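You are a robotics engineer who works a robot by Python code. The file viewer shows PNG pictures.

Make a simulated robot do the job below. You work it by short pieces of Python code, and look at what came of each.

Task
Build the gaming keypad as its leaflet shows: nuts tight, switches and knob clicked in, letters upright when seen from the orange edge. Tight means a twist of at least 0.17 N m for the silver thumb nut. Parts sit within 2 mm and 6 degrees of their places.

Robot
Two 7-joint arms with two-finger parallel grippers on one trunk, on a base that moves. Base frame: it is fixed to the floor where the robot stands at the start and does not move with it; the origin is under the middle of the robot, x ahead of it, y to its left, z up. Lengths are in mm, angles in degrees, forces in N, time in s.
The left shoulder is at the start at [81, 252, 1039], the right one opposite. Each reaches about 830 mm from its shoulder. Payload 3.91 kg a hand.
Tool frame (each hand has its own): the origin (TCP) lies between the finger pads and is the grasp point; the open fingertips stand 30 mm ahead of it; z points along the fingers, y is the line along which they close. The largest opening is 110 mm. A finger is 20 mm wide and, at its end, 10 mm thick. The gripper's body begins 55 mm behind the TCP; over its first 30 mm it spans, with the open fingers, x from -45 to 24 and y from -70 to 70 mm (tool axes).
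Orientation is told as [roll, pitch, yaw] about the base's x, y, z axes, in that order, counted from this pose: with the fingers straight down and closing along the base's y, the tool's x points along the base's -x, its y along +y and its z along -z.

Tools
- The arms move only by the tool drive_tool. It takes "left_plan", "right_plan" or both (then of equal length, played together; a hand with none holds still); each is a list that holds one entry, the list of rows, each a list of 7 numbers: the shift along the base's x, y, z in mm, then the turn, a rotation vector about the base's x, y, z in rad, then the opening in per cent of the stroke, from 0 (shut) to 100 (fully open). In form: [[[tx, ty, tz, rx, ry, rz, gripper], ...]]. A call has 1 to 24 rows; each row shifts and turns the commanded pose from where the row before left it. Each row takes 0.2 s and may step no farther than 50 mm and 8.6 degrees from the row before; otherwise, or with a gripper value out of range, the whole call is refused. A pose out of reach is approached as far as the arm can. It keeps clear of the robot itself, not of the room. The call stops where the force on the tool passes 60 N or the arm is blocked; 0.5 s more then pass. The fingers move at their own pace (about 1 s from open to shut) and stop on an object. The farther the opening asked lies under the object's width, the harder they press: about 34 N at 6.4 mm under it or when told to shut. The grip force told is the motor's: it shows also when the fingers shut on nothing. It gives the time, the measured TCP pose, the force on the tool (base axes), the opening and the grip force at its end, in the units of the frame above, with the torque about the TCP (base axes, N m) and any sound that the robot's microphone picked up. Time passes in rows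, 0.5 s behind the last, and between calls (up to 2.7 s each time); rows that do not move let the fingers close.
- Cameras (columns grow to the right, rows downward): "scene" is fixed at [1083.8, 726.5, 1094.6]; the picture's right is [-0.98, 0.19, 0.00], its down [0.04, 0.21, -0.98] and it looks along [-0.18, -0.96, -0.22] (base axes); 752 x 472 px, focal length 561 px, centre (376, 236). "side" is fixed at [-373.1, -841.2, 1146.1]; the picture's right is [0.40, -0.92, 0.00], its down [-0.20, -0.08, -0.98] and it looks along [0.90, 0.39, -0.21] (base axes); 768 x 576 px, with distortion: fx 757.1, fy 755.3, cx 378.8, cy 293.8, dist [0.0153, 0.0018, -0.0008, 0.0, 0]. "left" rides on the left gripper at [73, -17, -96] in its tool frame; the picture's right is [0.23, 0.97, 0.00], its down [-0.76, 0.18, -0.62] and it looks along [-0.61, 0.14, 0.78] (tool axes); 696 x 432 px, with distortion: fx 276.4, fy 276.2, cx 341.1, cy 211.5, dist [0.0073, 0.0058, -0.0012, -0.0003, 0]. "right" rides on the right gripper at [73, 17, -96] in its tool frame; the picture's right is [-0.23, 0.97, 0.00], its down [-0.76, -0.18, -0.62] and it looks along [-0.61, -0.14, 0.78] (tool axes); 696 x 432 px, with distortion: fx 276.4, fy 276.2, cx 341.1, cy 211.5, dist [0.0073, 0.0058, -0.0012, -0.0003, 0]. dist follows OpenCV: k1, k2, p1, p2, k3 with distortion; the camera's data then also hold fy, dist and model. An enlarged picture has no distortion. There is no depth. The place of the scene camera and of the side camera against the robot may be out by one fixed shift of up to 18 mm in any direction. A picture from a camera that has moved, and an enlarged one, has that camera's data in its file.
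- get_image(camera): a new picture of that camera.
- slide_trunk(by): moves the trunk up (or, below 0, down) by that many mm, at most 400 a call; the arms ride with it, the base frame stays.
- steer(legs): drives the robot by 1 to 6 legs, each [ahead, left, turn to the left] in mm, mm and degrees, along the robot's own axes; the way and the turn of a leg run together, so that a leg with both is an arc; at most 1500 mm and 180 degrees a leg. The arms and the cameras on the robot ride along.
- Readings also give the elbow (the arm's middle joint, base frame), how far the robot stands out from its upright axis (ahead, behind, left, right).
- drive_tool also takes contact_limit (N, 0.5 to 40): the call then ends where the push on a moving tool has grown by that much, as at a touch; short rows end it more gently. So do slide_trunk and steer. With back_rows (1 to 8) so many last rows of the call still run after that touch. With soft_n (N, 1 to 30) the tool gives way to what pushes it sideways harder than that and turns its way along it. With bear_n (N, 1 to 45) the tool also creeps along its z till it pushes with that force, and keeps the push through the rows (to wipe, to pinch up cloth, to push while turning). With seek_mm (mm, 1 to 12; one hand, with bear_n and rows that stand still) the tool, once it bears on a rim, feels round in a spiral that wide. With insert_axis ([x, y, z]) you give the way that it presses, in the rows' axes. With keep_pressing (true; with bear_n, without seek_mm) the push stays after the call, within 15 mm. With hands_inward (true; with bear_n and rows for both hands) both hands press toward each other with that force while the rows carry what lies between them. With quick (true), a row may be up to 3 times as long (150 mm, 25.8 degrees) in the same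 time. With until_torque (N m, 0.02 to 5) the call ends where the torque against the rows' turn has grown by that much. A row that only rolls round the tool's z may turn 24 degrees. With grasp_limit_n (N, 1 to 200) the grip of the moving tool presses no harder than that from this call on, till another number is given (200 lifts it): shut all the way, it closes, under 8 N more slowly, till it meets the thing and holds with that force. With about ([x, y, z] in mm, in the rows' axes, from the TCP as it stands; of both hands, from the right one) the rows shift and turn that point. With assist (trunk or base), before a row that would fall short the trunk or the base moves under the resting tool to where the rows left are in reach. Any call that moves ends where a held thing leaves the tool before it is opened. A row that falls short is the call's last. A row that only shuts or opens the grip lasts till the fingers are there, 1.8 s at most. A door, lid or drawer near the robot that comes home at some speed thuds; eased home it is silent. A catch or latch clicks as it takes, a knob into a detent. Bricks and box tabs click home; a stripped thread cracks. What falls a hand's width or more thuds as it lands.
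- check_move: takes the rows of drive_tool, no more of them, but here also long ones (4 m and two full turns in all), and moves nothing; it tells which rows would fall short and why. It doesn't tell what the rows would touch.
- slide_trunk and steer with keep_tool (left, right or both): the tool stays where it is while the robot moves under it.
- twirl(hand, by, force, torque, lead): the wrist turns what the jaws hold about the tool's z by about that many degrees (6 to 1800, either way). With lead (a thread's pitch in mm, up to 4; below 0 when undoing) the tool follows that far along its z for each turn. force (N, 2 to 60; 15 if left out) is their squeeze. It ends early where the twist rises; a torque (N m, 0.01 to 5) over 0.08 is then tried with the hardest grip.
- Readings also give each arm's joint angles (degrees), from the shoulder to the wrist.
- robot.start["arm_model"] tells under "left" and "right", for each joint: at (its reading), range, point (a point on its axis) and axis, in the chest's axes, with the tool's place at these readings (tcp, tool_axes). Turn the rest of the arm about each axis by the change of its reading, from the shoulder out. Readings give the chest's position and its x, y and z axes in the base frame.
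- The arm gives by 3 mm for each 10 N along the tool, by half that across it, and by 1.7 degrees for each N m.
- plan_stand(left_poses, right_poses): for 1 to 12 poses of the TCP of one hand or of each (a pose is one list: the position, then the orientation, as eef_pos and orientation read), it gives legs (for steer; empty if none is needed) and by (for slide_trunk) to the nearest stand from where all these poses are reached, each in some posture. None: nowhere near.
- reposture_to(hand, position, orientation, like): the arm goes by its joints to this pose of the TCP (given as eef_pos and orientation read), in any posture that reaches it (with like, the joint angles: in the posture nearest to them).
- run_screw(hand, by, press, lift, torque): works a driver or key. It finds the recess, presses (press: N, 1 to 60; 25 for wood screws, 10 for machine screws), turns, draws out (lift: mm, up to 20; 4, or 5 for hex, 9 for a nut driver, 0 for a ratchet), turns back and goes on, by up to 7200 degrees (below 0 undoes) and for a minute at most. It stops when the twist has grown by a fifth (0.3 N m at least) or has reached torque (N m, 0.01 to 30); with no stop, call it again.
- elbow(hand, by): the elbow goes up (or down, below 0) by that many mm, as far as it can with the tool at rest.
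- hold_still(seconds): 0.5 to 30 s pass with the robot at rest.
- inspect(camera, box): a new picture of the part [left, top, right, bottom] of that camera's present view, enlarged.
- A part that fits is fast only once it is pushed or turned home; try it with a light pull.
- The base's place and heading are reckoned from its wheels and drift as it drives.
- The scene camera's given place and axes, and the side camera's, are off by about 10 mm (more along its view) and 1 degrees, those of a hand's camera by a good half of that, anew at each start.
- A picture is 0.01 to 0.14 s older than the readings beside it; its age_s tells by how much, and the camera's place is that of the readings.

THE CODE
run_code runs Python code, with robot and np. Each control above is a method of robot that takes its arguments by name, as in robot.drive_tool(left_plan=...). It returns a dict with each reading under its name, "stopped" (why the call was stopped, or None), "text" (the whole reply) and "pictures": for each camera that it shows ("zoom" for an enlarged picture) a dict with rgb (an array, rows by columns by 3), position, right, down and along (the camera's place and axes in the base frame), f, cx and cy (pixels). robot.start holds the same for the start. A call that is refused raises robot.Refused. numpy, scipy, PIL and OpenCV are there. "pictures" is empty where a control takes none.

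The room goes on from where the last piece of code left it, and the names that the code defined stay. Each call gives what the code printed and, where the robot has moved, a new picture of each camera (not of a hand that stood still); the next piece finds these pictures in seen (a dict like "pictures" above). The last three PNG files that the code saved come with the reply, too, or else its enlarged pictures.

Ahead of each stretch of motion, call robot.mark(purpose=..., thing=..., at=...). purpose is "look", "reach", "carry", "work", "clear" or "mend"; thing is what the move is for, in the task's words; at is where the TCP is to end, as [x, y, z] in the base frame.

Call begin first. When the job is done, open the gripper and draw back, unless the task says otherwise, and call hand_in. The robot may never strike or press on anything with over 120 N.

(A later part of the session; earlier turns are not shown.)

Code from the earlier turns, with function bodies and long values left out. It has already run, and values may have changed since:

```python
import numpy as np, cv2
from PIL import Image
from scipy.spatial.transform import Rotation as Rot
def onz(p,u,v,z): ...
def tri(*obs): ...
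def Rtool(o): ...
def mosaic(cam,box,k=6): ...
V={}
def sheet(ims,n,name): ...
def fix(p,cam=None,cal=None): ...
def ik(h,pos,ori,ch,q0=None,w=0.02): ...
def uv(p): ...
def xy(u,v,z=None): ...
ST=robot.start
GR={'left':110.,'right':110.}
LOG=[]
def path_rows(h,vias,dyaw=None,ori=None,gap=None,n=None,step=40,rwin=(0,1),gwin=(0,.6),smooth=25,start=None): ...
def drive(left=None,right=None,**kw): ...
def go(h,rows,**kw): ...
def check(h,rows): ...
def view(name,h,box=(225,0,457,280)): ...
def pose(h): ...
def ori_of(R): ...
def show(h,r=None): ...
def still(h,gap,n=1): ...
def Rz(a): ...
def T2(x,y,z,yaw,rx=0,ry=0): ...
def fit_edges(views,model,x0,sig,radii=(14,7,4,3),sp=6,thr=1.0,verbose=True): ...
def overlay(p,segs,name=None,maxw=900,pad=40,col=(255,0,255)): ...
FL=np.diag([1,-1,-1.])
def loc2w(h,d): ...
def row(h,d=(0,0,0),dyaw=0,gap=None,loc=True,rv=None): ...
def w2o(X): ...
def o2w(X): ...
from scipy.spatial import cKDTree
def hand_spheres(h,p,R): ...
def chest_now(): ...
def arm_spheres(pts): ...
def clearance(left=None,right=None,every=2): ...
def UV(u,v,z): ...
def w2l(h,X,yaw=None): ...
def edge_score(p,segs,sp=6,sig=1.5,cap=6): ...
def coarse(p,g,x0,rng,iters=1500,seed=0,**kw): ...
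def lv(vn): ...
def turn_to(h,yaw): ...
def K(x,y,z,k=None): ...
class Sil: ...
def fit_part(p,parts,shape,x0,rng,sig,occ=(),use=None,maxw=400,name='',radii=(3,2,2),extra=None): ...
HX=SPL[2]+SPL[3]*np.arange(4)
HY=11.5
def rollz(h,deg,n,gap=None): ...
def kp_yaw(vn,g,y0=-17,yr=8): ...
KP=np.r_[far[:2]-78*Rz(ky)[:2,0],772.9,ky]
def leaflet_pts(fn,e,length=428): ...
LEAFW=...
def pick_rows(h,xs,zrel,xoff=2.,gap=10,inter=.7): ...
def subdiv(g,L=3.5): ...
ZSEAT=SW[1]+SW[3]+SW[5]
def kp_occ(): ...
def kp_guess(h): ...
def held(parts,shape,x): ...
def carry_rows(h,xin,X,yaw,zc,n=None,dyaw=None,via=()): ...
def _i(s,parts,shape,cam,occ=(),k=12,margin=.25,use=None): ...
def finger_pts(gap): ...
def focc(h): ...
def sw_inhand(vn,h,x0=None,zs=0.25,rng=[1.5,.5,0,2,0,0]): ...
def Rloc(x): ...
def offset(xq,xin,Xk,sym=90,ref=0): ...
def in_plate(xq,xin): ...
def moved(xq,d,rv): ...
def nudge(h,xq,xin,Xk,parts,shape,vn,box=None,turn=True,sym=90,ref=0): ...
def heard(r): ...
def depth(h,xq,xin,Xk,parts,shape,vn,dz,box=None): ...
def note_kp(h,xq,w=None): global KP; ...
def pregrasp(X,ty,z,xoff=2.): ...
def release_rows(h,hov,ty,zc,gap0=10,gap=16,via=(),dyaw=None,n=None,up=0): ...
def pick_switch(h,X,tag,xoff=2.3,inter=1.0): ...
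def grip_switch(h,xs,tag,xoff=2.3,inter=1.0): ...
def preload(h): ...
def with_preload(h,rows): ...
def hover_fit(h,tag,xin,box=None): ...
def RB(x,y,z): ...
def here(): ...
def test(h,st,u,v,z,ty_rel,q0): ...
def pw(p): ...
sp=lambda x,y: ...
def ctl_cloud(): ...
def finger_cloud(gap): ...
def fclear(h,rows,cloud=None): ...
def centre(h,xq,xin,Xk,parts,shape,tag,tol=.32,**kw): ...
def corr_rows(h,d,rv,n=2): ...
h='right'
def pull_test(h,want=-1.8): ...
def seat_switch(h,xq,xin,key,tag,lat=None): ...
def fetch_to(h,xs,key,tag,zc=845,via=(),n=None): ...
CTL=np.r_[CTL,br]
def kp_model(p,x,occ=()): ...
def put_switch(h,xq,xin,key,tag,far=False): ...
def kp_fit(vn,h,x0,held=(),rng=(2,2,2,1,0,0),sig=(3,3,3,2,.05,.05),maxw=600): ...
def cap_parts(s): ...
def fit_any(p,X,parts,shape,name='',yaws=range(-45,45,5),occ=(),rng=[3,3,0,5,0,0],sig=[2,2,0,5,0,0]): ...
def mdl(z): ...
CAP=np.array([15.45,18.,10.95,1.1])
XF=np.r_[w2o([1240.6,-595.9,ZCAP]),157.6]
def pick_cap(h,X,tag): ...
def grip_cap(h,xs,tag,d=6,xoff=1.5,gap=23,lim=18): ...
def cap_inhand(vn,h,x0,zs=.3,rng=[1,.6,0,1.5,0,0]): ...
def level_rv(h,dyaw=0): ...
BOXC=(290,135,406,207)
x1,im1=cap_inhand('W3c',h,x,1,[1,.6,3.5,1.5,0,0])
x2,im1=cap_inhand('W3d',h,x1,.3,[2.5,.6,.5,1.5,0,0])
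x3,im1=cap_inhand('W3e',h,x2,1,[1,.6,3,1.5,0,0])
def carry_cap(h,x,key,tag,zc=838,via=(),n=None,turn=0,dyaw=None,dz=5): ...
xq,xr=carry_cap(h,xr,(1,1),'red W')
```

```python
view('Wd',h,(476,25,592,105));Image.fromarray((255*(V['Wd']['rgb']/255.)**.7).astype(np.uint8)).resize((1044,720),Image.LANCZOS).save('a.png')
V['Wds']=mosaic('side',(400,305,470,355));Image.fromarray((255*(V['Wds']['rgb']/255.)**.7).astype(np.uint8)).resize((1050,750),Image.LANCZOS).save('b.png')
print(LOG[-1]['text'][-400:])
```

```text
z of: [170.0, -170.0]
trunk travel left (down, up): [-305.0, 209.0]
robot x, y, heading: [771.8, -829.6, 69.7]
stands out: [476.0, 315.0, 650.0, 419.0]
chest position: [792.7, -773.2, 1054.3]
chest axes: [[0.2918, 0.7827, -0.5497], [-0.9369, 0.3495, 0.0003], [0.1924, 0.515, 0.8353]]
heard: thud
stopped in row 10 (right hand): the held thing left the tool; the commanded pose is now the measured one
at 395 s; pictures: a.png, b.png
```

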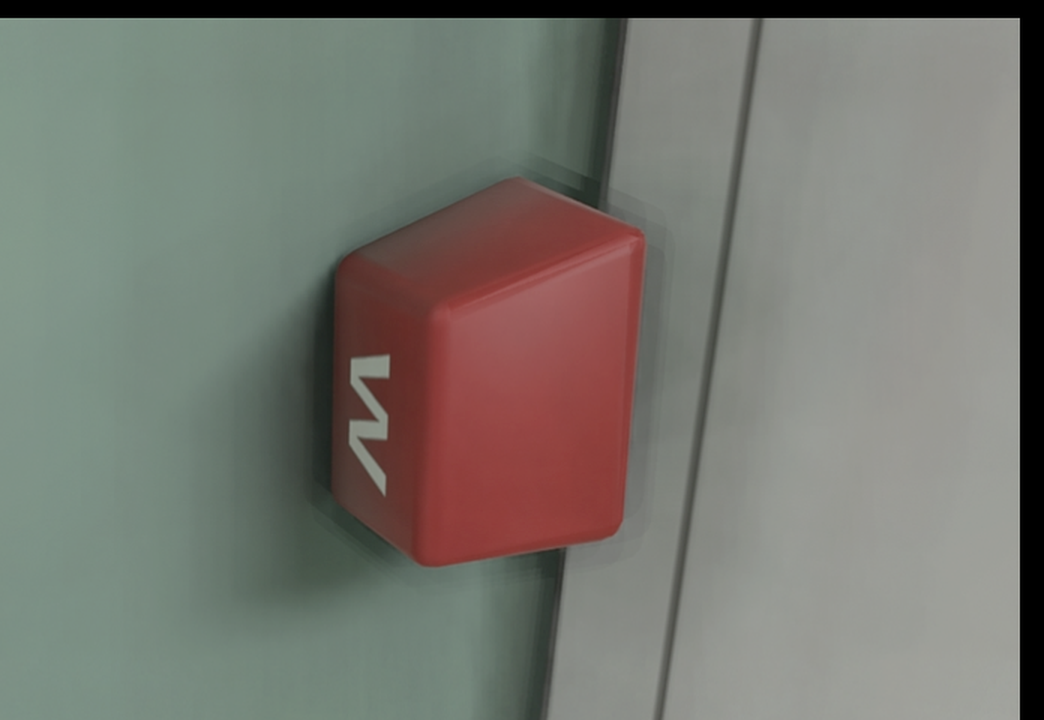

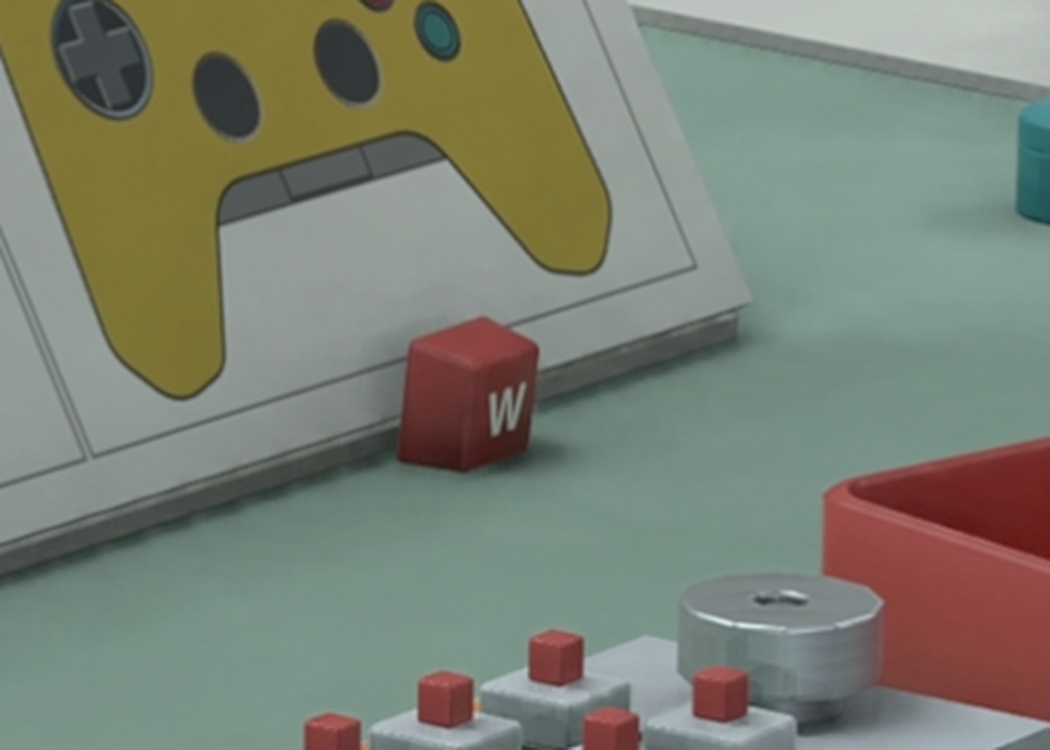

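```python
ALPHA=np.degrees(np.arctan((CAP[1]-CAP[0])/2/(CAP[2]-2*CAP[3])));print(ALPHA)
p=fix(V['Wd'],'right')
def side_pose(z):
    """cap lying on its -y face: z=(x,y of the top face's centre, heading of its axis, dz)"""
    Rc=Rz(z[2])@Rot.from_euler('y',90+ALPHA,degrees=True).as_matrix()@Rz(90)
    q,r_=cap_parts(CAP)[0];zz=(q@Rc.T)[:,2].min()-r_
    return Rc,np.array([z[0],z[1],752-zz+z[3]])
c0=onz(p,(368/1.5),(425/1.5),760);best=None
for hd in range(-140,-80,5):
    z=np.r_[c0[:2],hd,0];Rc,t=side_pose(z);S_=Sil(cap_parts,CAP,(p['position']-t)@Rc)(CAP)
    x_,s_=coarse(p,S_@Rc.T,np.r_[t,0,0,0],[4,4,0,3,0,0],sp=3);s_=edge_score(p,T2(*x_)(S_@Rc.T),sp=3)
    if best is None or s_>best[0]: best=(s_,np.r_[x_[:2],hd+x_[3],0],S_)
z=best[1];Rc,t=side_pose(z);S_=Sil(cap_parts,CAP,(p['position']-t)@Rc)(CAP)
def mdl(z): Rc,t=side_pose(z);return [S_@Rc.T+t]
zW=fit_edges([p],mdl,z,[2,2,5,.5],radii=(4,3,2),sp=2,thr=.5,verbose=False);print(best[0],zW);RcW,tW=side_pose(zW)
Image.fromarray(overlay(p,mdl(zW)[0],maxw=600)).save('a.png')
print('top centre',uv(o2w(tW)),'base centre',uv(o2w(tW+RcW@[0,0,-CAP[2]])),'letter up',RcW[:,1],'axis',RcW[:,2])
pp=fix(robot.get_image(camera='right')['pictures']['right'],'right')
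for zz in(755,757): print('leaflet edge',zz,[uv(o2w(onz(q_,*c,zz))).round(1) for q_,c in((p,(627/1.5,20/1.5)),(p,(549/1.5,715/1.5)),(pp,(531,173)))])
print('dish',[uv(o2w(onz(pp,*c,776))).round() for c in((155,32),(335,12),(348,160),(228,211))])
```

```text
8.290465972430155
0.98170658079963 [ 992.52 -358.47 -105.29    0.41]
top centre [662.43 375.15 759.91] base centre [661.63 364.35 761.48] letter up [-0.04 -0.14  0.99] axis [-0.26 -0.95 -0.14]
leaflet edge 755 [array([645.7, 360.4, 755. ]), array([687.7, 359.1, 755. ]), array([739.4, 357. , 755. ])]
leaflet edge 757 [array([645.2, 361.6, 757. ]), array([686.7, 360.3, 757. ]), array([737.8, 358.1, 757. ])]
dish [array([593., 549., 776.]), array([608., 466., 776.]), array([682., 480., 776.]), array([697., 572., 776.])]
at 395 s; pictures: a.png
```

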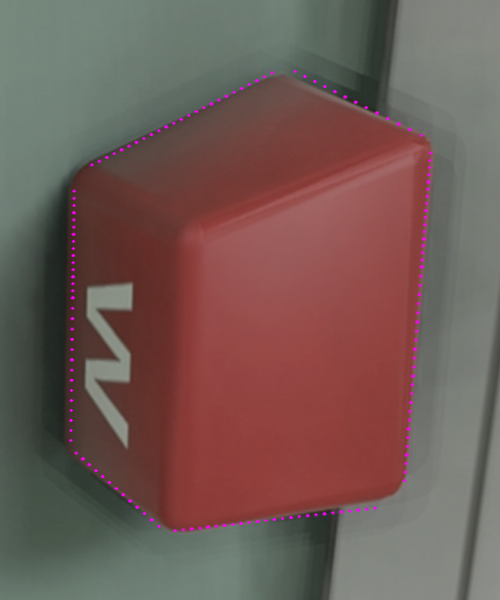

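```python
PIT={'left':0.,'right':0.}
Ry=lambda a:Rot.from_euler('y',a,degrees=True).as_matrix()
if '_pose0' not in globals(): _pose0,_lv0,_view0,_clear0,_fclear0=pose,lv,view,clearance,fclear
RAW=[False]
def pose(h):
    p,R=_pose0(h);return (p,R) if RAW[0] or not PIT[h] else (p,R@Ry(-PIT[h]))
def view(name,h,box=(225,0,457,280)):
    p=_view0(name,h,box);p['pit']=PIT[h];return p
def lv(vn):
    q=_lv0(vn);a=V[vn].get('pit',0)
    if not a: return q
    if V[vn].get('_lvp') is None:
        M=FL@Ry(a)@FL;q=dict(q)
        for k in('position','right','down','along'): q[k]=M@q[k]
        V[vn]['_lvp']=q
    return V[vn]['_lvp']
def focc(h): return [(f_@Ry(PIT[h]).T@FL,0.25) for f_ in finger_pts(ST[h+'_finger_gap'])]
def _raw(f):
    def g(*a,**k):
        RAW[0]=True
        try: return f(*a,**k)
        finally: RAW[0]=False
    return g
clearance,fclear=_raw(_clear0),_raw(_fclear0)
def tipc(a,x=0): return FL@Ry(a)@np.array([x,0,28.15])      # a point of the tip edge in the level frame
ps=fix(V['Wds'],'side');X,e_=tri((ps,835/2.5,485/2.5),(pw(pp),336,14));print('dish rim',uv(X),e_)
DISH=np.array([xy(*(np.array(a)*(1-t)+np.array(b_)*t),z) for a,b_ in zip([(590,551),(606,463),(712,484),(697,575)],[(606,463),(712,484),(697,575),(590,551)]) for t in np.linspace(0,1,30) for z in(758,768,X[2])])
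CTL=np.r_[CTL,DISH]
def test2(h,pos,ty,pit,q0=None):
    ch=chest_now();R=Rtool([0,0,ty])@Ry(pit);q,e,pts=ik(h,pos,R,ch,q0 or ST[h+'_joint angles']);S=np.r_[hand_spheres(h,np.array(pos),R),arm_spheres(pts)]
    out=[]
    for cl in(LEAFW,CTL):
        d=cKDTree([w2o(q_) for q_ in cl]).query(S[:,:3])[0]-S[:,3];d[17:25]+=8;out+=[(round(d.min()),int(d.argmin()))]
    return q.round().astype(int).tolist(),round(e,1),out,'elbow z',round(pts[3][2])
tyW=zW[2]+180;ax=Rz(zW[2])[:,0];B=tW+RcW@[0,0,-CAP[2]]
Cw=B+ax*6.0+[0,0,0];Cw[2]=759.0
tcpW=Cw-Rz(tyW+180)@tipc(-28);print(uv(o2w(tcpW)),test2(h,tcpW,tyW,-28))
print(test2(h,UV(520,440,784),-16,32));print(test2(h,UV(505,440,790),-16,15));print(test2(h,K(HX[1],HY,46),KP[3]+90-360,15))
print(test2(h,XF[:3]+[0,0,25],-22.4,15),test2(h,K(HX[3],-HY,46),KP[3]-180,15))
```

```text
dish rim [610.12 466.95 776.06] [1.8, 1.8]
[663.04 383.51 783.85] ([127, 20, -110, 112, -124, 72, -84], np.float64(0.0), [(13, 17), (42, 15)], 'elbow z', 1054)
([100, 13, -79, 97, -104, 66, -15], np.float64(0.0), [(31, 8), (36, 0)], 'elbow z', 917)
([108, 3, -84, 89, -103, 80, -10], np.float64(0.0), [(41, 8), (69, 0)], 'elbow z', 956)
([100, -10, -80, 103, -126, 110, 98], np.float64(0.0), [(154, 25), (77, 25)], 'elbow z', 920)
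([106, 82, -86, 130, -90, 70, -42], np.float64(0.0), [(151, 8), (19, 8)], 'elbow z', 1023) ([110, -7, -84, 92, -104, 83, 3], np.float64(0.0), [(112, 8), (105, 25)], 'elbow z', 968)
at 395 s; pictures: none, as the robot has not moved
```

```python
PIT[h]=-28.
up=Rz(tyW+180)@FL@Ry(-28)@np.array([0,0,-1.]);hov=tcpW+35*up
rows=path_rows(h,[hov+[0,0,12],hov],dyaw=turn_to(h,tyW),ori=[0,0,tyW],gap=27,n=14,rwin=(0,.95))+still(h,27,3)
print(np.degrees(np.linalg.norm(np.array(rows)[:,3:6],axis=1)).max(),fclear(h,rows));clearance(right=rows)
ck=robot.check_move(right_plan=[rows])['text'];print(ck)
if 'every row' in ck:
    robot.mark(purpose='mend',thing='red W cap',at=list(map(float,hov)))
    r=go(h,rows);view('Wr0',h,(290,105,406,195));Image.fromarray(V['Wr0']['rgb']).save('a.png')
```

```text
7.625634230550373 (np.float64(30.5), 3)
clearance {'left': (239, 0, 15), 'right': (34, 14, 18), 'between': (315, 2)} q end {'left': [117.0, 100.0, -76.0, 125.0, -84.0, 96.0, -60.0], 'right': [124.0, 23.0, -101.0, 116.0, -123.0, 80.0, -87.0]}
every row is in reach
right t 398.1 pos [ 986.62 -382.    815.28] ori [-0.02 -0.03 74.59] F [0.4, -0.6, -0.3] T [-0.01, 0.01, -0.02] gap 27.1 0.0 q [122.1, 23.5, -99.7, 116.6, -124.0, 81.7, -87.2] elbow [1239.7, -584.8, 1031.3] | stopped: None
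at 398 s; pictures: scene, right, side, a.png
```

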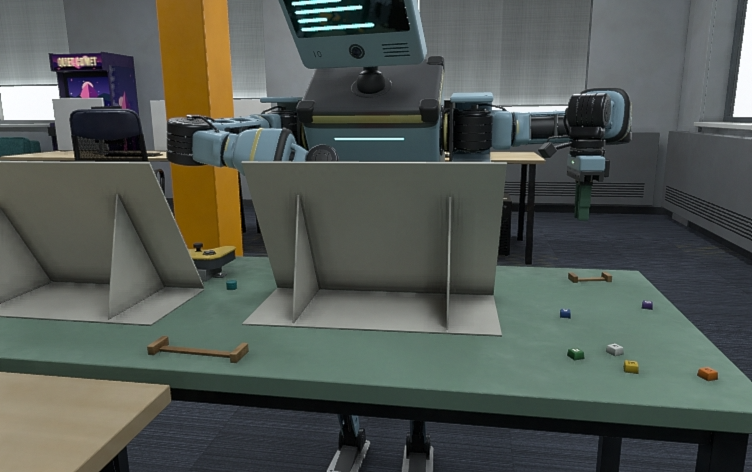

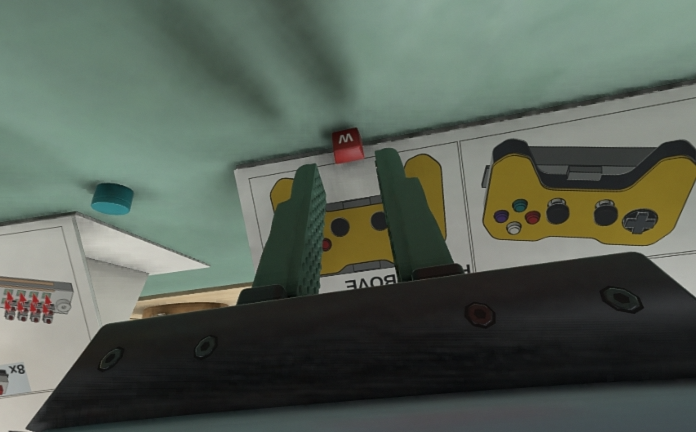

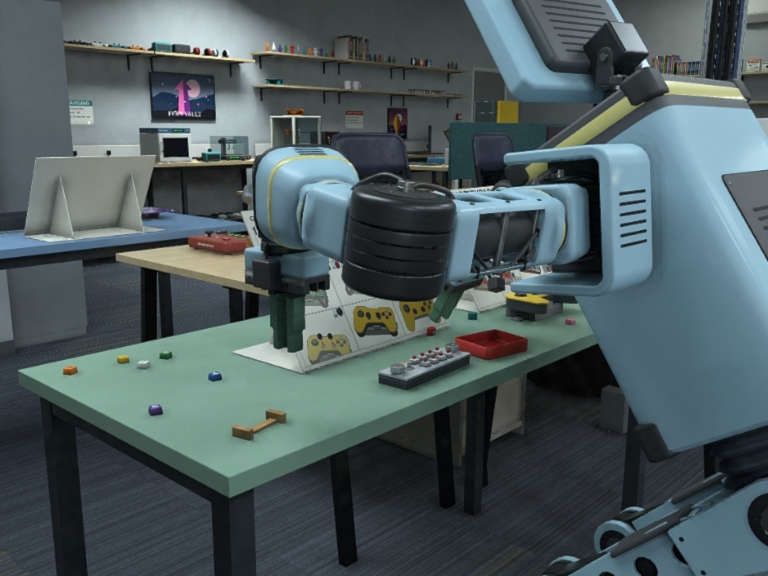

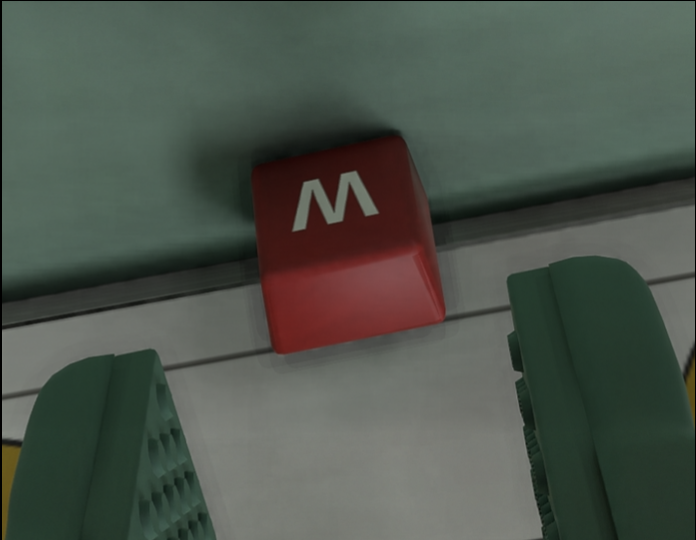

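```python
Rside=Rot.from_euler('y',90+ALPHA,degrees=True).as_matrix()@Rz(90)
def fit_side(vn,h,x0,rng,sig):
    p=lv(vn);x0=np.array(x0,float);Rc=Rz(x0[3])@Rside;oc=[((q-x0[:3])@Rc,r_) for q,r_ in focc(h)]
    g=Sil(cap_parts,CAP,(p['position']-x0[:3])@Rc,oc)(CAP)@Rside.T
    x=coarse(p,g,x0,rng,sp=3)[0] if rng is not None else x0
    x=fit_edges([p],lambda x:[T2(*x)(g)],np.where(np.array(sig)>0,x,x0),sig,radii=(3,2,2),sp=2,thr=.5,verbose=False);print(vn,x,'score %.2f'%edge_score(p,T2(*x)(g),sp=3))
    return x,overlay(p,T2(*x)(g),maxw=400,pad=25)
x0=np.r_[w2l(h,tW-[0,0,.4]),0,0,0];print(x0)
xs,im=fit_side('Wr0',h,x0,[3,3,0,3,0,0],[2,2,.5,3,0,0]);Image.fromarray(im).save('a.png')
Bl=xs[:3]+Rz(xs[3])@Rside@[0,0,-CAP[2]];Cl=Bl+[6.2,0,-2.1];d=Cl-tipc(-28);print('move',d,'low corner z',pose(h)[0][2]+d[2]+tipc(-28,10)[2])
if abs(xs[:3]-x0[:3]).max()<3:
    upl=FL@Ry(-28)@np.array([0,0,-1.])
    robot.mark(purpose='mend',thing='red W cap',at=list(map(float,pose(h)[0]+loc2w(h,d))))
    r=drive(right=[row(h,(d+upl*12)*.55,xs[3]*.6),row(h,(d+upl*12)*.45,xs[3]*.4)])
    r=go(h,[row(h,-upl*4)]*3+still(h,27,1),contact_limit=3)
    view('Wr1',h,BOXC);xs1,im=fit_side('Wr1',h,np.r_[xs[:3]-d,0,0,0],[2,2,1.5,2,0,0],[2,2,1,3,0,0]);sheet([V['Wr1']['rgb'],im],2,'b.png')
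    print('base centre from tip centre',xs1[:3]+Rside@[0,0,-CAP[2]]-tipc(-28))
```

```text
[-24.23  -0.59 -55.79   0.     0.     0.  ]
Wr0 [-22.95   0.4  -55.56  -0.4    0.     0.  ] score 0.99
move [-14.37   0.48 -31.23] low corner z 754.5038684480721
right t 399.9 pos [ 990.72 -367.91  785.21] ori [ 0.12  0.08 74.05] F [-0.3, 0.1, 0.1] T [0.0, 0.0, -0.02] gap 27.1 0.0 q [120.2, 22.2, -102.6, 112.1, -126.6, 78.1, -87.6] elbow [1237.9, -581.5, 1019.9] | stopped: None
Wr1 [ -7.64   0.3  -25.57   0.18   0.     0.  ] score 0.97
base centre from tip centre [-5.26  0.3   0.86]
at 400 s; pictures: scene, right, side, a.png, b.png
```

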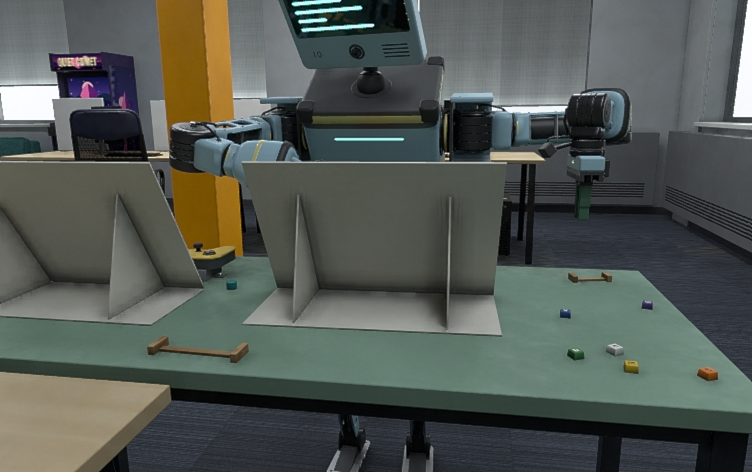

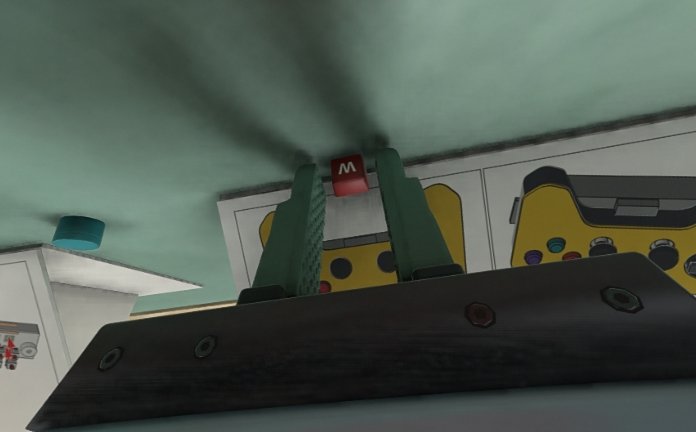

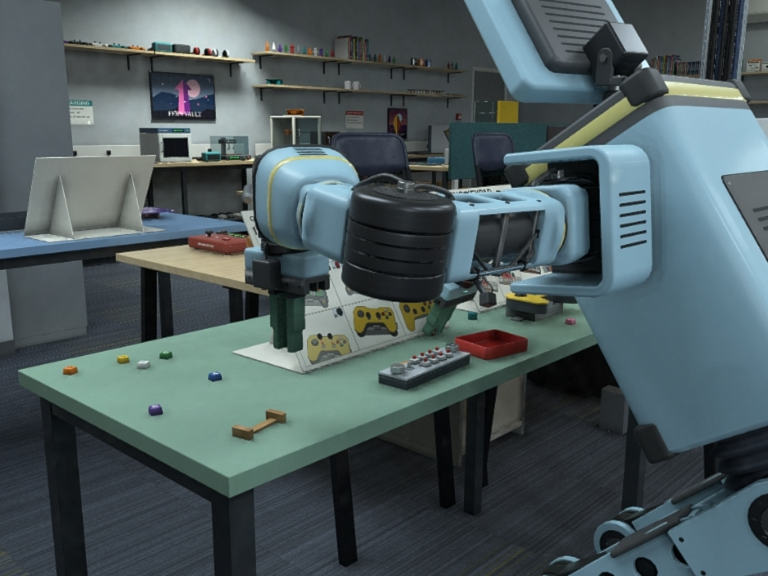

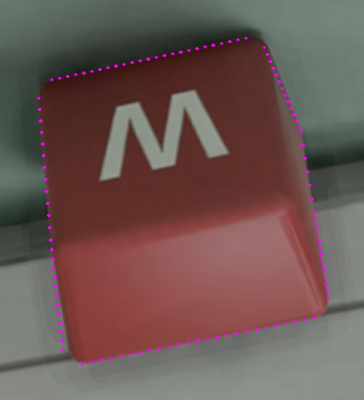

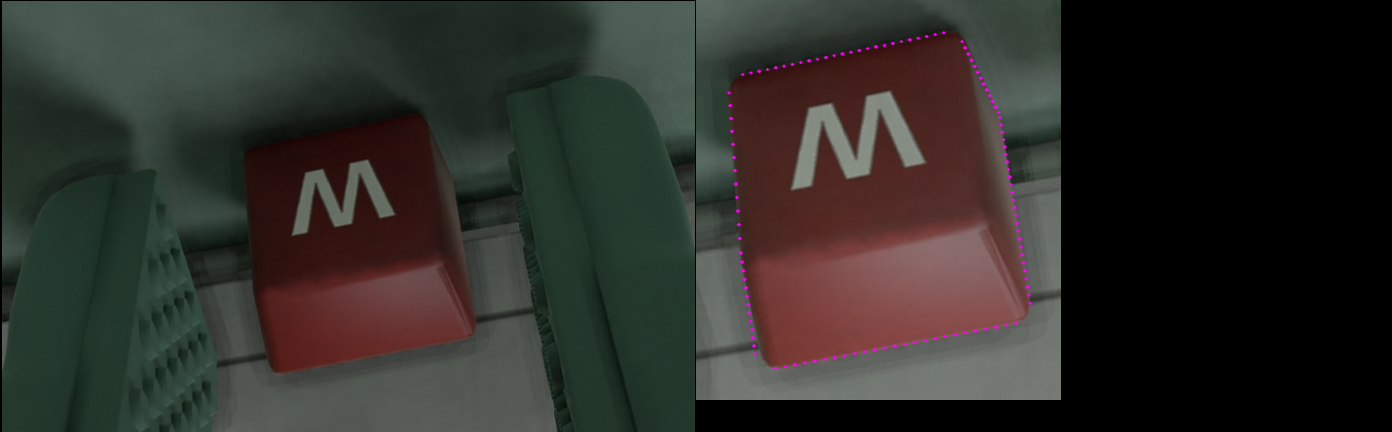

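```python
r=drive(right=[row(h,gap=0)]+still(h,0,2),grasp_limit_n=12);show(h)
view('Wr2',h,BOXC);xa,im=fit_side('Wr2',h,xs1*[1,0,1,0,0,0],[1,1,0,2,0,0],[2,1,.2,3,0,0])
robot.mark(purpose='mend',thing='red W cap',at=list(map(float,pose(h)[0]+loc2w(h,[12,0,4]))))
r=go(h,[row(h,(2,0,2)),row(h,(5,0,2)),row(h,(5,0,0))]+still(h,0,3))
view('Wr3',h,BOXC);xb,im=fit_side('Wr3',h,xa,[1,1,0,2,0,0],[2,1,.2,3,0,0]);sheet([V['Wr2']['rgb'],V['Wr3']['rgb']],2,'a.png')
```

```text
right t 401.5 pos [ 990.48 -367.99  785.21] ori [ 0.13  0.08 74.07] F [1.1, 0.5, -0.2] T [-0.03, -0.01, -0.02] gap 16.9 9.7 q [120.2, 22.2, -102.6, 112.1, -126.6, 78.1, -87.6] elbow [1237.9, -581.5, 1019.9] | stopped: None
Wr2 [ -7.56   0.14 -25.5    0.3    0.     0.  ] score 0.99
right t 402.8 pos [ 986.98 -380.24  788.61] ori [ 0.11 -0.07 74.1 ] F [0.1, 0.2, 0.6] T [0.0, -0.02, 0.01] gap 16.9 10.3 q [120.5, 22.7, -102.4, 115.0, -126.8, 79.7, -85.7] elbow [1241.5, -581.4, 1019.5] | stopped: None
Wr3 [ -7.85   0.25 -25.65   0.37   0.     0.  ] score 1.00
at 403 s; pictures: scene, right, side, a.png
```

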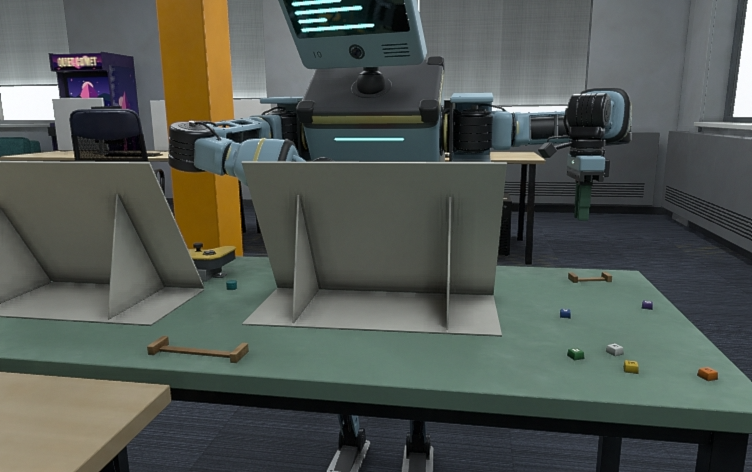

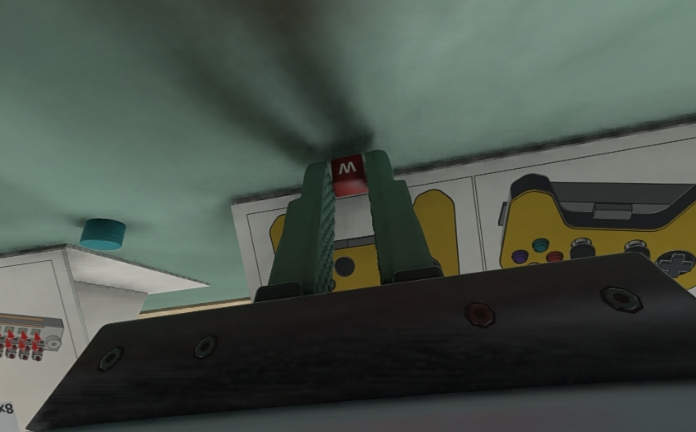

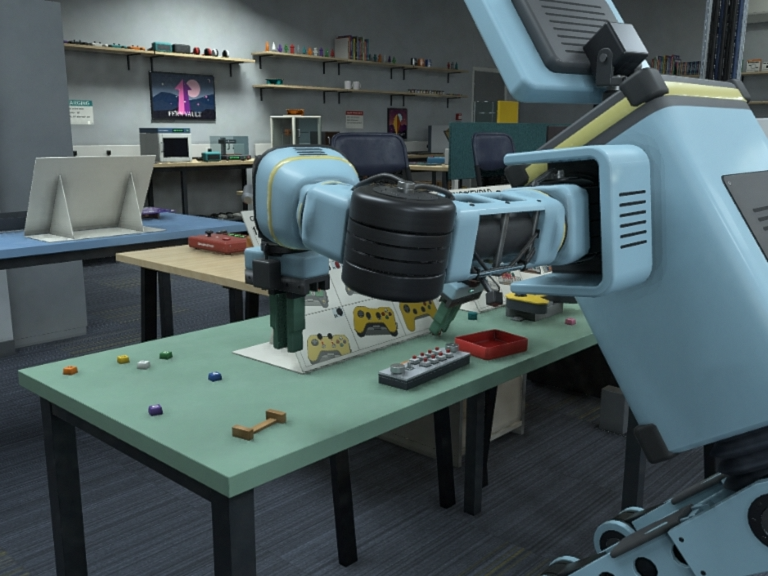

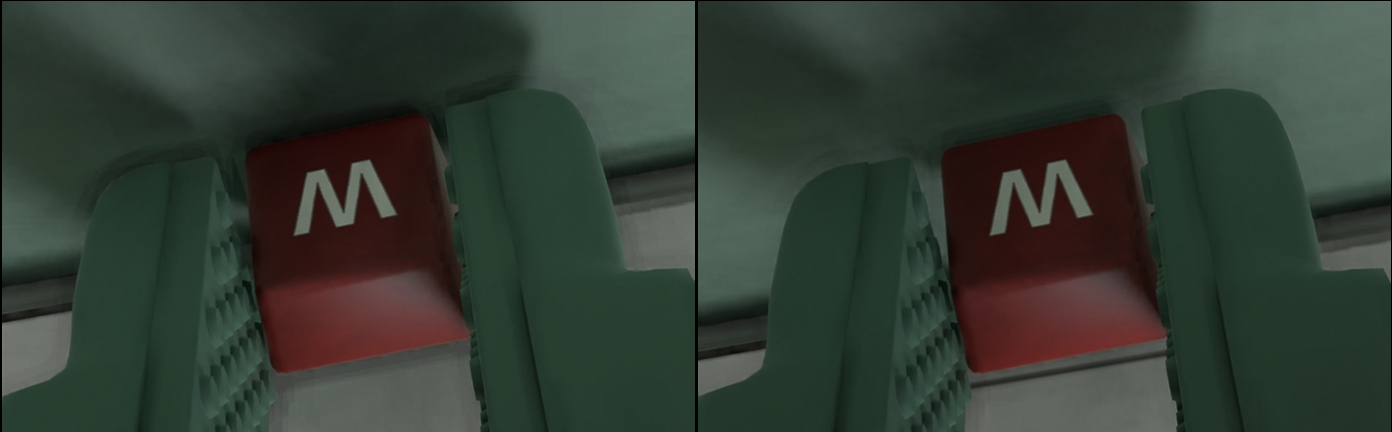

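```python
def point_path(h,Pt,vias,ty1,pit1,n,dyaw=None,ywin=(0,1),pwin=(0,1),gap=None):
    """rows that take the tool point Pt (real tool axes) along vias while yaw and pitch go to ty1, pit1"""
    p0,Rr=_pose0(h);pit0=PIT[h];Rv=Rr@Ry(-pit0);ty0=ori_of(Rv)[2];res=Rot.from_matrix(Rv@Rtool([0,0,ty0]).T).as_rotvec()
    dy=(ty1-ty0+180)%360-180 if dyaw is None else dyaw+(ty1-ty0-dyaw+180)%360-180
    E=p0+Rr@Pt;base=path_rows(h,vias,n=n,start=(E,Rr));Es=E+np.cumsum(np.array(base)[:,:3],0);rows=[];pp_,Rp=p0,Rr
    for i in range(n):
        t=(i+1)/n;fy,fp=[np.clip((t-w[0])/(w[1]-w[0]),0,1) for w in(ywin,pwin)]
        R=Rot.from_rotvec(res*(1-t)).as_matrix()@Rtool([0,0,ty0+dy*fy])@Ry(pit0+(pit1-pit0)*fp);p=Es[i]-R@Pt
        rows.append([*map(float,p-pp_),*map(float,Rot.from_matrix(R@Rp.T).as_rotvec()),float((GR[h] if gap is None else gap)/1.1)]);pp_,Rp=p,R
    print('max row',np.linalg.norm(np.array(rows)[:,:3],axis=1).max().round(1),np.degrees(np.linalg.norm(np.array(rows)[:,3:6],axis=1)).max().round(2));return rows
def lowest(h,rows,extra=()):
    p,R=_pose0(h);p=p.copy();out=[]
    for rw in rows:
        p=p+rw[:3];R=Rot.from_rotvec(rw[3:6]).as_matrix()@R;Q=np.r_[finger_cloud(ST[h+'_finger_gap']),np.reshape(extra,(-1,3))];out.append(round(float((p+Q@R.T)[:,2].min()-752),1))
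    return out
l2t=lambda X,a:Ry(-a)@FL@np.array(X,float)
xc=np.array([-7.65,0,-25.55]);corners=np.array([l2t(xc+Rside@[sx*w/2,sy*w/2,z],-28) for w,z in((15.2,0),(18,-10.95)) for sx in(-1,1) for sy in(-1,1)])
Et=l2t(xc+Rside@[0,-9,-10.95],-28)
rows=point_path(h,Et,[UV(610,402,760),UV(520,442,758),UV(512,442,756)],-16,32,17,ywin=(.15,1),pwin=(0,.95))+still(h,0,3)
KPC=np.array([o2w(K(x,y,z)) for x in np.arange(-92,93,6) for y in(-29,-12,12,29) for z in(-18,-9,0,13 if abs(y)<20 else 0)])
print(lowest(h,rows,corners),fclear(h,rows,np.r_[CTL,KPC]),fclear(h,rows,LEAFW));clearance(right=rows);check(h,rows)
```

```text
max row 10.2 7.26
[4.2, 4.8, 5.5, 6.2, 6.8, 7.3, 7.5, 7.6, 7.4, 7.2, 6.9, 6.7, 6.5, 6.3, 5.9, 5.4, 4.0, 4.0, 4.0, 4.0] (np.float64(27.8), 16) (np.float64(16.4), 11)
clearance {'left': (239, 0, 15), 'right': (17, 10, 8), 'between': (263, 12)} q end {'left': [117.0, 100.0, -76.0, 125.0, -84.0, 96.0, -60.0], 'right': [102.0, 15.0, -81.0, 100.0, -102.0, 65.0, -14.0]}
every row is in reach
at 403 s; pictures: scene, side
```

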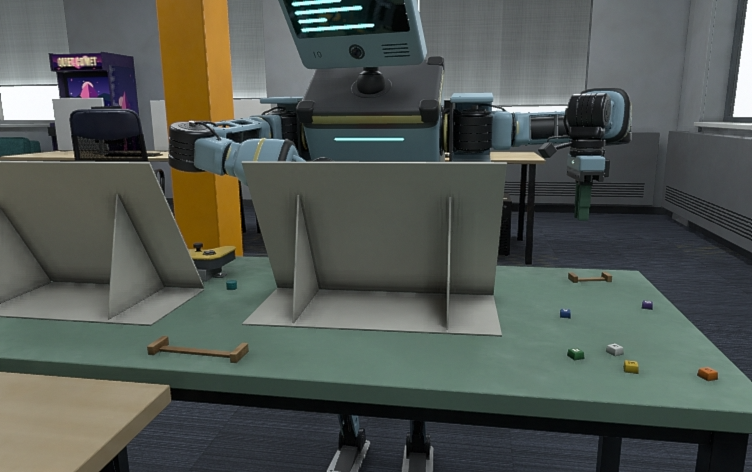

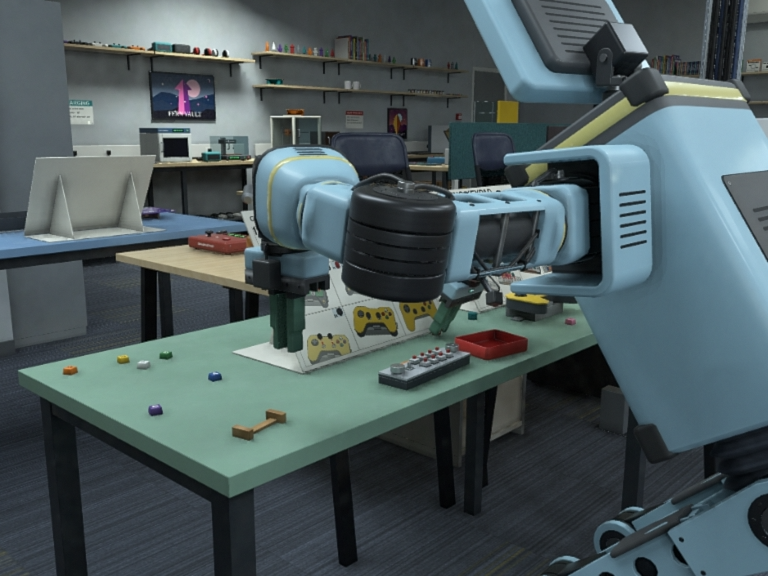

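```python
rows=point_path(h,Et,[UV(612,406,761),UV(520,445,759),UV(512,445,756.5)],-16,32,17,ywin=(.18,1),pwin=(0,.95))+still(h,0,3)
print(fclear(h,rows,np.r_[CTL,KPC]),fclear(h,rows,LEAFW))
robot.mark(purpose='mend',thing='red W cap',at=list(map(float,pose(h)[0]+np.array(rows)[:,:3].sum(0))))
r=drive(right=rows);PIT[h]=32. if not r['stopped'] else PIT[h];show(h)
view('Wr4',h,BOXC);sheet([V['Wr3']['rgb'],V['Wr4']['rgb']],2,'a.png');p_,R_r=_pose0(h);print('edge height',(p_+R_r@Et)[2]-752)
```

```text
max row 10.3 7.46
(np.float64(25.1), 16) (np.float64(19.6), 11)
right t 406.9 pos [ 845.02 -379.28  788.67] ori [  0.08   0.05 -15.84] F [0.0, -0.4, -0.1] T [0.02, 0.03, 0.01] gap 16.9 9.6 q [102.9, 15.4, -82.6, 100.0, -101.9, 63.7, -13.5] elbow [1198.9, -576.4, 933.1] | stopped: None
edge height 3.1153498152577868
at 407 s; pictures: scene, right, side, a.png
```

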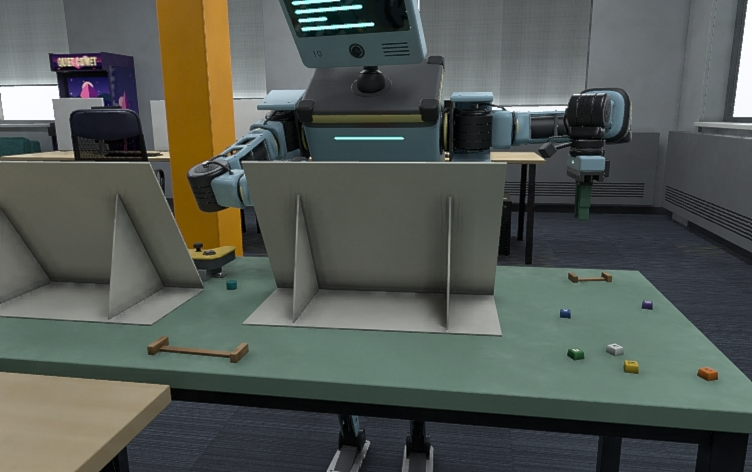

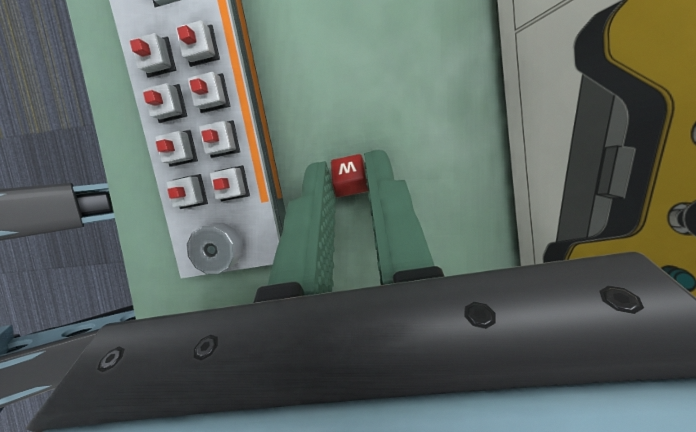

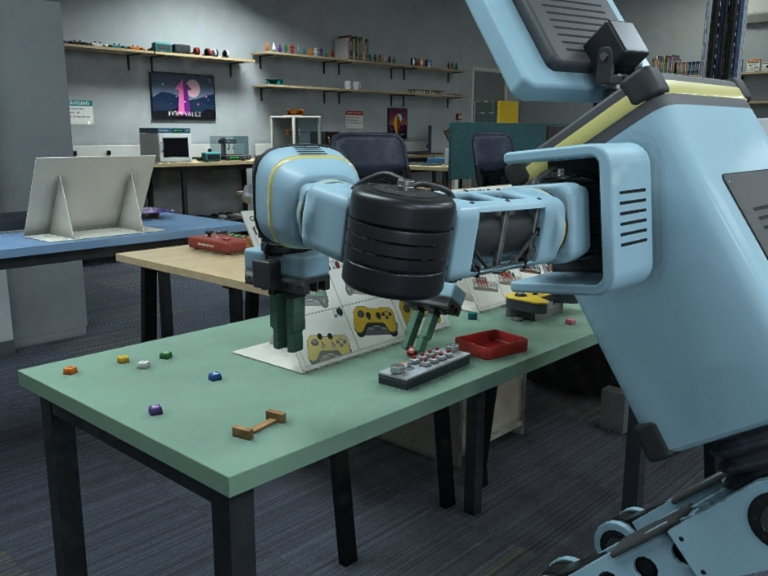

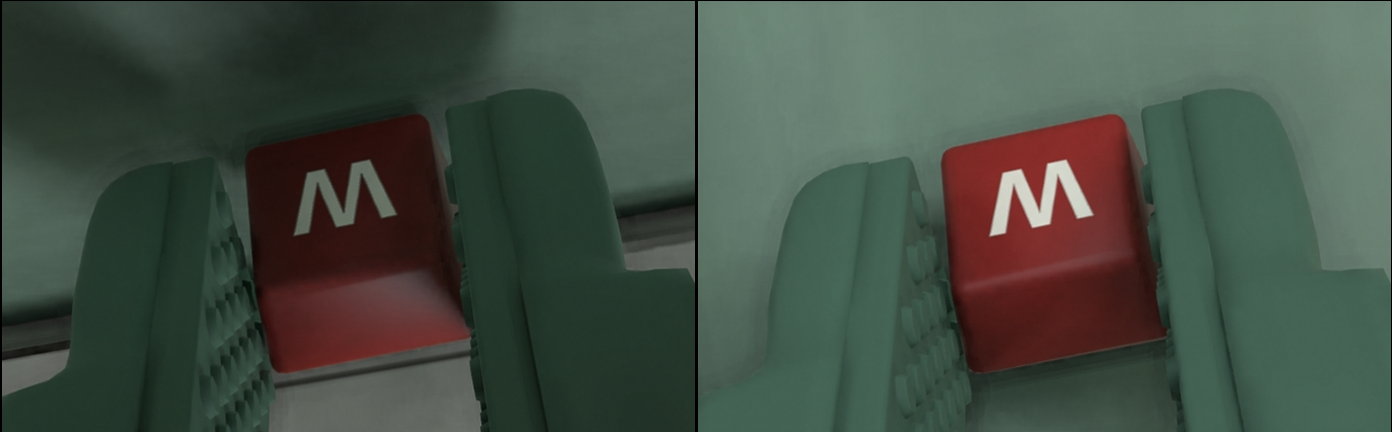

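```python
robot.mark(purpose='mend',thing='red W cap',at=list(map(float,pose(h)[0]-[0,0,3])))
r=drive(right=[row(h,(0,0,-.75))]*4,contact_limit=1.5);show(h)
r=go(h,[row(h,gap=25)]+still(h,25,2))
view('Wr5',h,(290,145,406,225));Image.fromarray(V['Wr5']['rgb']).save('a.png')
El=FL@Ry(32)@Et;x0=np.r_[El+[-9,0,10.95],0,0,0];print(x0)
xs,im=fit_part(lv('Wr5'),cap_parts,CAP,x0,[4,3,0,10,0,0],[2,2,.5,5,0,0],occ=focc(h),name='W up');Image.fromarray(im).save('b.png')
```

```text
right t 408.0 pos [ 844.91 -378.97  785.98] ori [  0.02   0.09 -15.87] F [-0.1, 0.3, 0.0] T [0.02, 0.01, 0.0] gap 16.9 9.7 q [102.6, 15.4, -82.7, 99.7, -102.2, 63.4, -13.8] elbow [1197.6, -577.3, 932.6] | stopped: None
right t 409.0 pos [ 844.91 -379.08  785.88] ori [  0.02   0.09 -15.86] F [-0.7, 0.2, -1.1] T [0.0, 0.05, 0.0] gap 25.3 0.0 q [102.6, 15.4, -82.7, 99.7, -102.2, 63.4, -13.8] elbow [1197.6, -577.3, 932.6] | stopped: None
[  9.58  -0.   -22.62   0.     0.     0.  ]
W up fit [ 13.59   0.2  -23.41   0.11   0.     0.  ] score 0.95
at 409 s; pictures: scene, right, side, a.png, b.png
```

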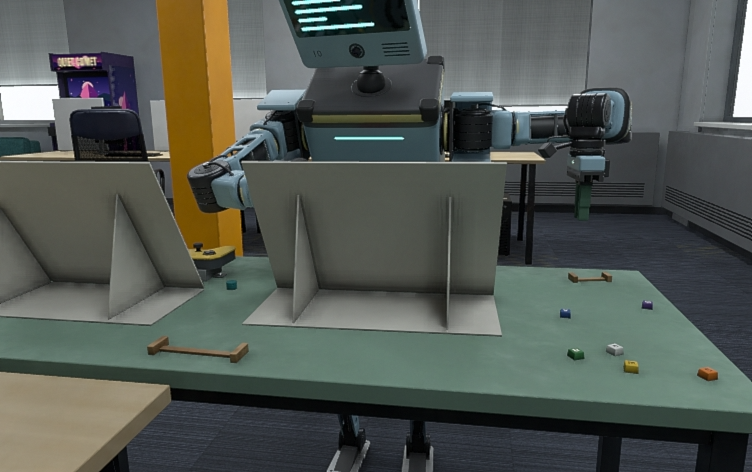

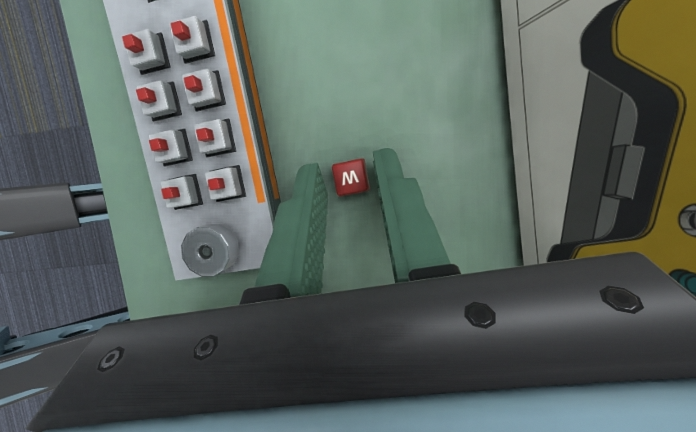

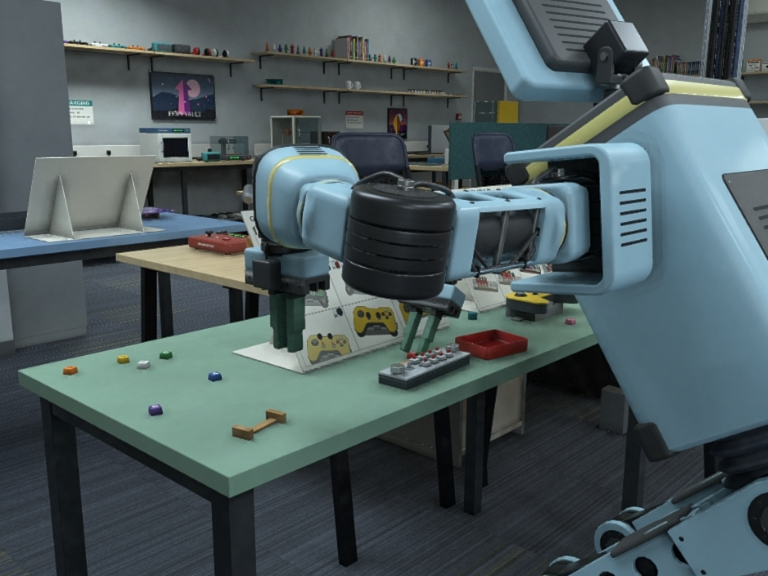

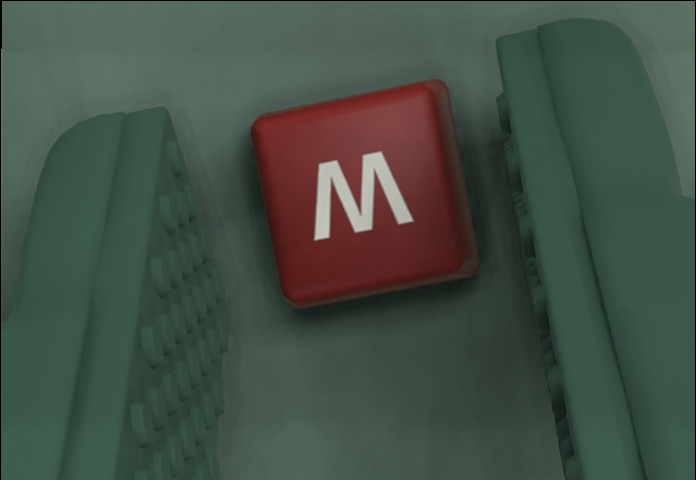

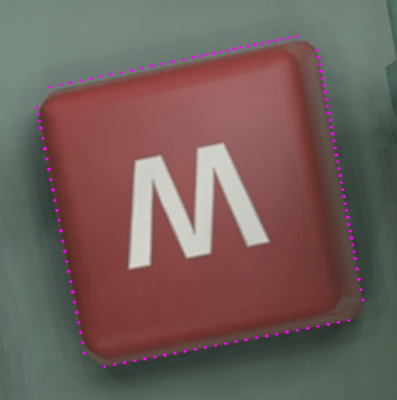

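```python
def focc_v(vn):
    st=V[vn]['st'];hh=V[vn]['cam'];return [(f_@Ry(V[vn].get('pit',0)).T@FL,0.4) for f_ in finger_pts(st[hh+'_finger_gap']+2)]
obs=[('W3o',np.array([-.14,-1.06,-17.2,.13]),np.eye(3)),('Wo',np.array([.96,-.38,-22.14,0]),np.eye(3)),('Wa',np.array([3.24,-1.06,-51.0,0]),np.eye(3)),('Wr5',xs[:4],np.eye(3)),('Wr1',xs1[:4],Rside),('Wr0',np.array([-22.95,.4,-55.56,-.4]),Rside)]
sils=[]
for vn,x,Rr_ in obs:
    Rc=Rz(x[3])@Rr_;sils.append(Sil(cap_parts,CAP,(lv(vn)['position']-x[:3])@Rc,[((q-x[:3])@Rc,r_) for q,r_ in focc_v(vn)]))
def mdl(z):
    s=z[:4];out=[]
    for i,(vn,x,Rr_) in enumerate(obs):
        y=z[4+4*i:8+4*i].copy()
        if i==0: y[2]=y[2]+s[2]
        out.append(T2(*y)(sils[i](s)@Rr_.T))
    return out
z0=np.r_[CAP,np.concatenate([x for _,x,_ in obs])];z0[6]=-28.15;z0[10]=762.95-784.6;z0[14]=762.95-813.5;z0[18]=762.95-785.9
sg=np.r_[1,1,1,.3,2,2,.1,2,[2,2,.6,2]*5]
z=fit_edges([lv(o[0]) for o in obs],mdl,z0,sg,radii=(5,3,2),sp=2,thr=.5,verbose=False);print(z[:4]);print(z[4:].reshape(-1,4))
sheet([overlay(lv(o[0]),g,maxw=400,pad=25) for o,g in zip(obs,mdl(z))],3,'a.png')
```

```text
[15.83 17.73 11.18  1.38]
[[ -0.03  -1.2  -28.14   0.18]
 [  1.21  -0.53 -21.87   0.02]
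 [  3.74  -1.15 -50.71  -0.12]
 [ 13.44   0.28 -23.3    0.19]
 [ -7.33   0.12 -25.32   0.04]
 [-22.69   0.23 -55.32  -0.52]]
at 409 s; pictures: a.png
```

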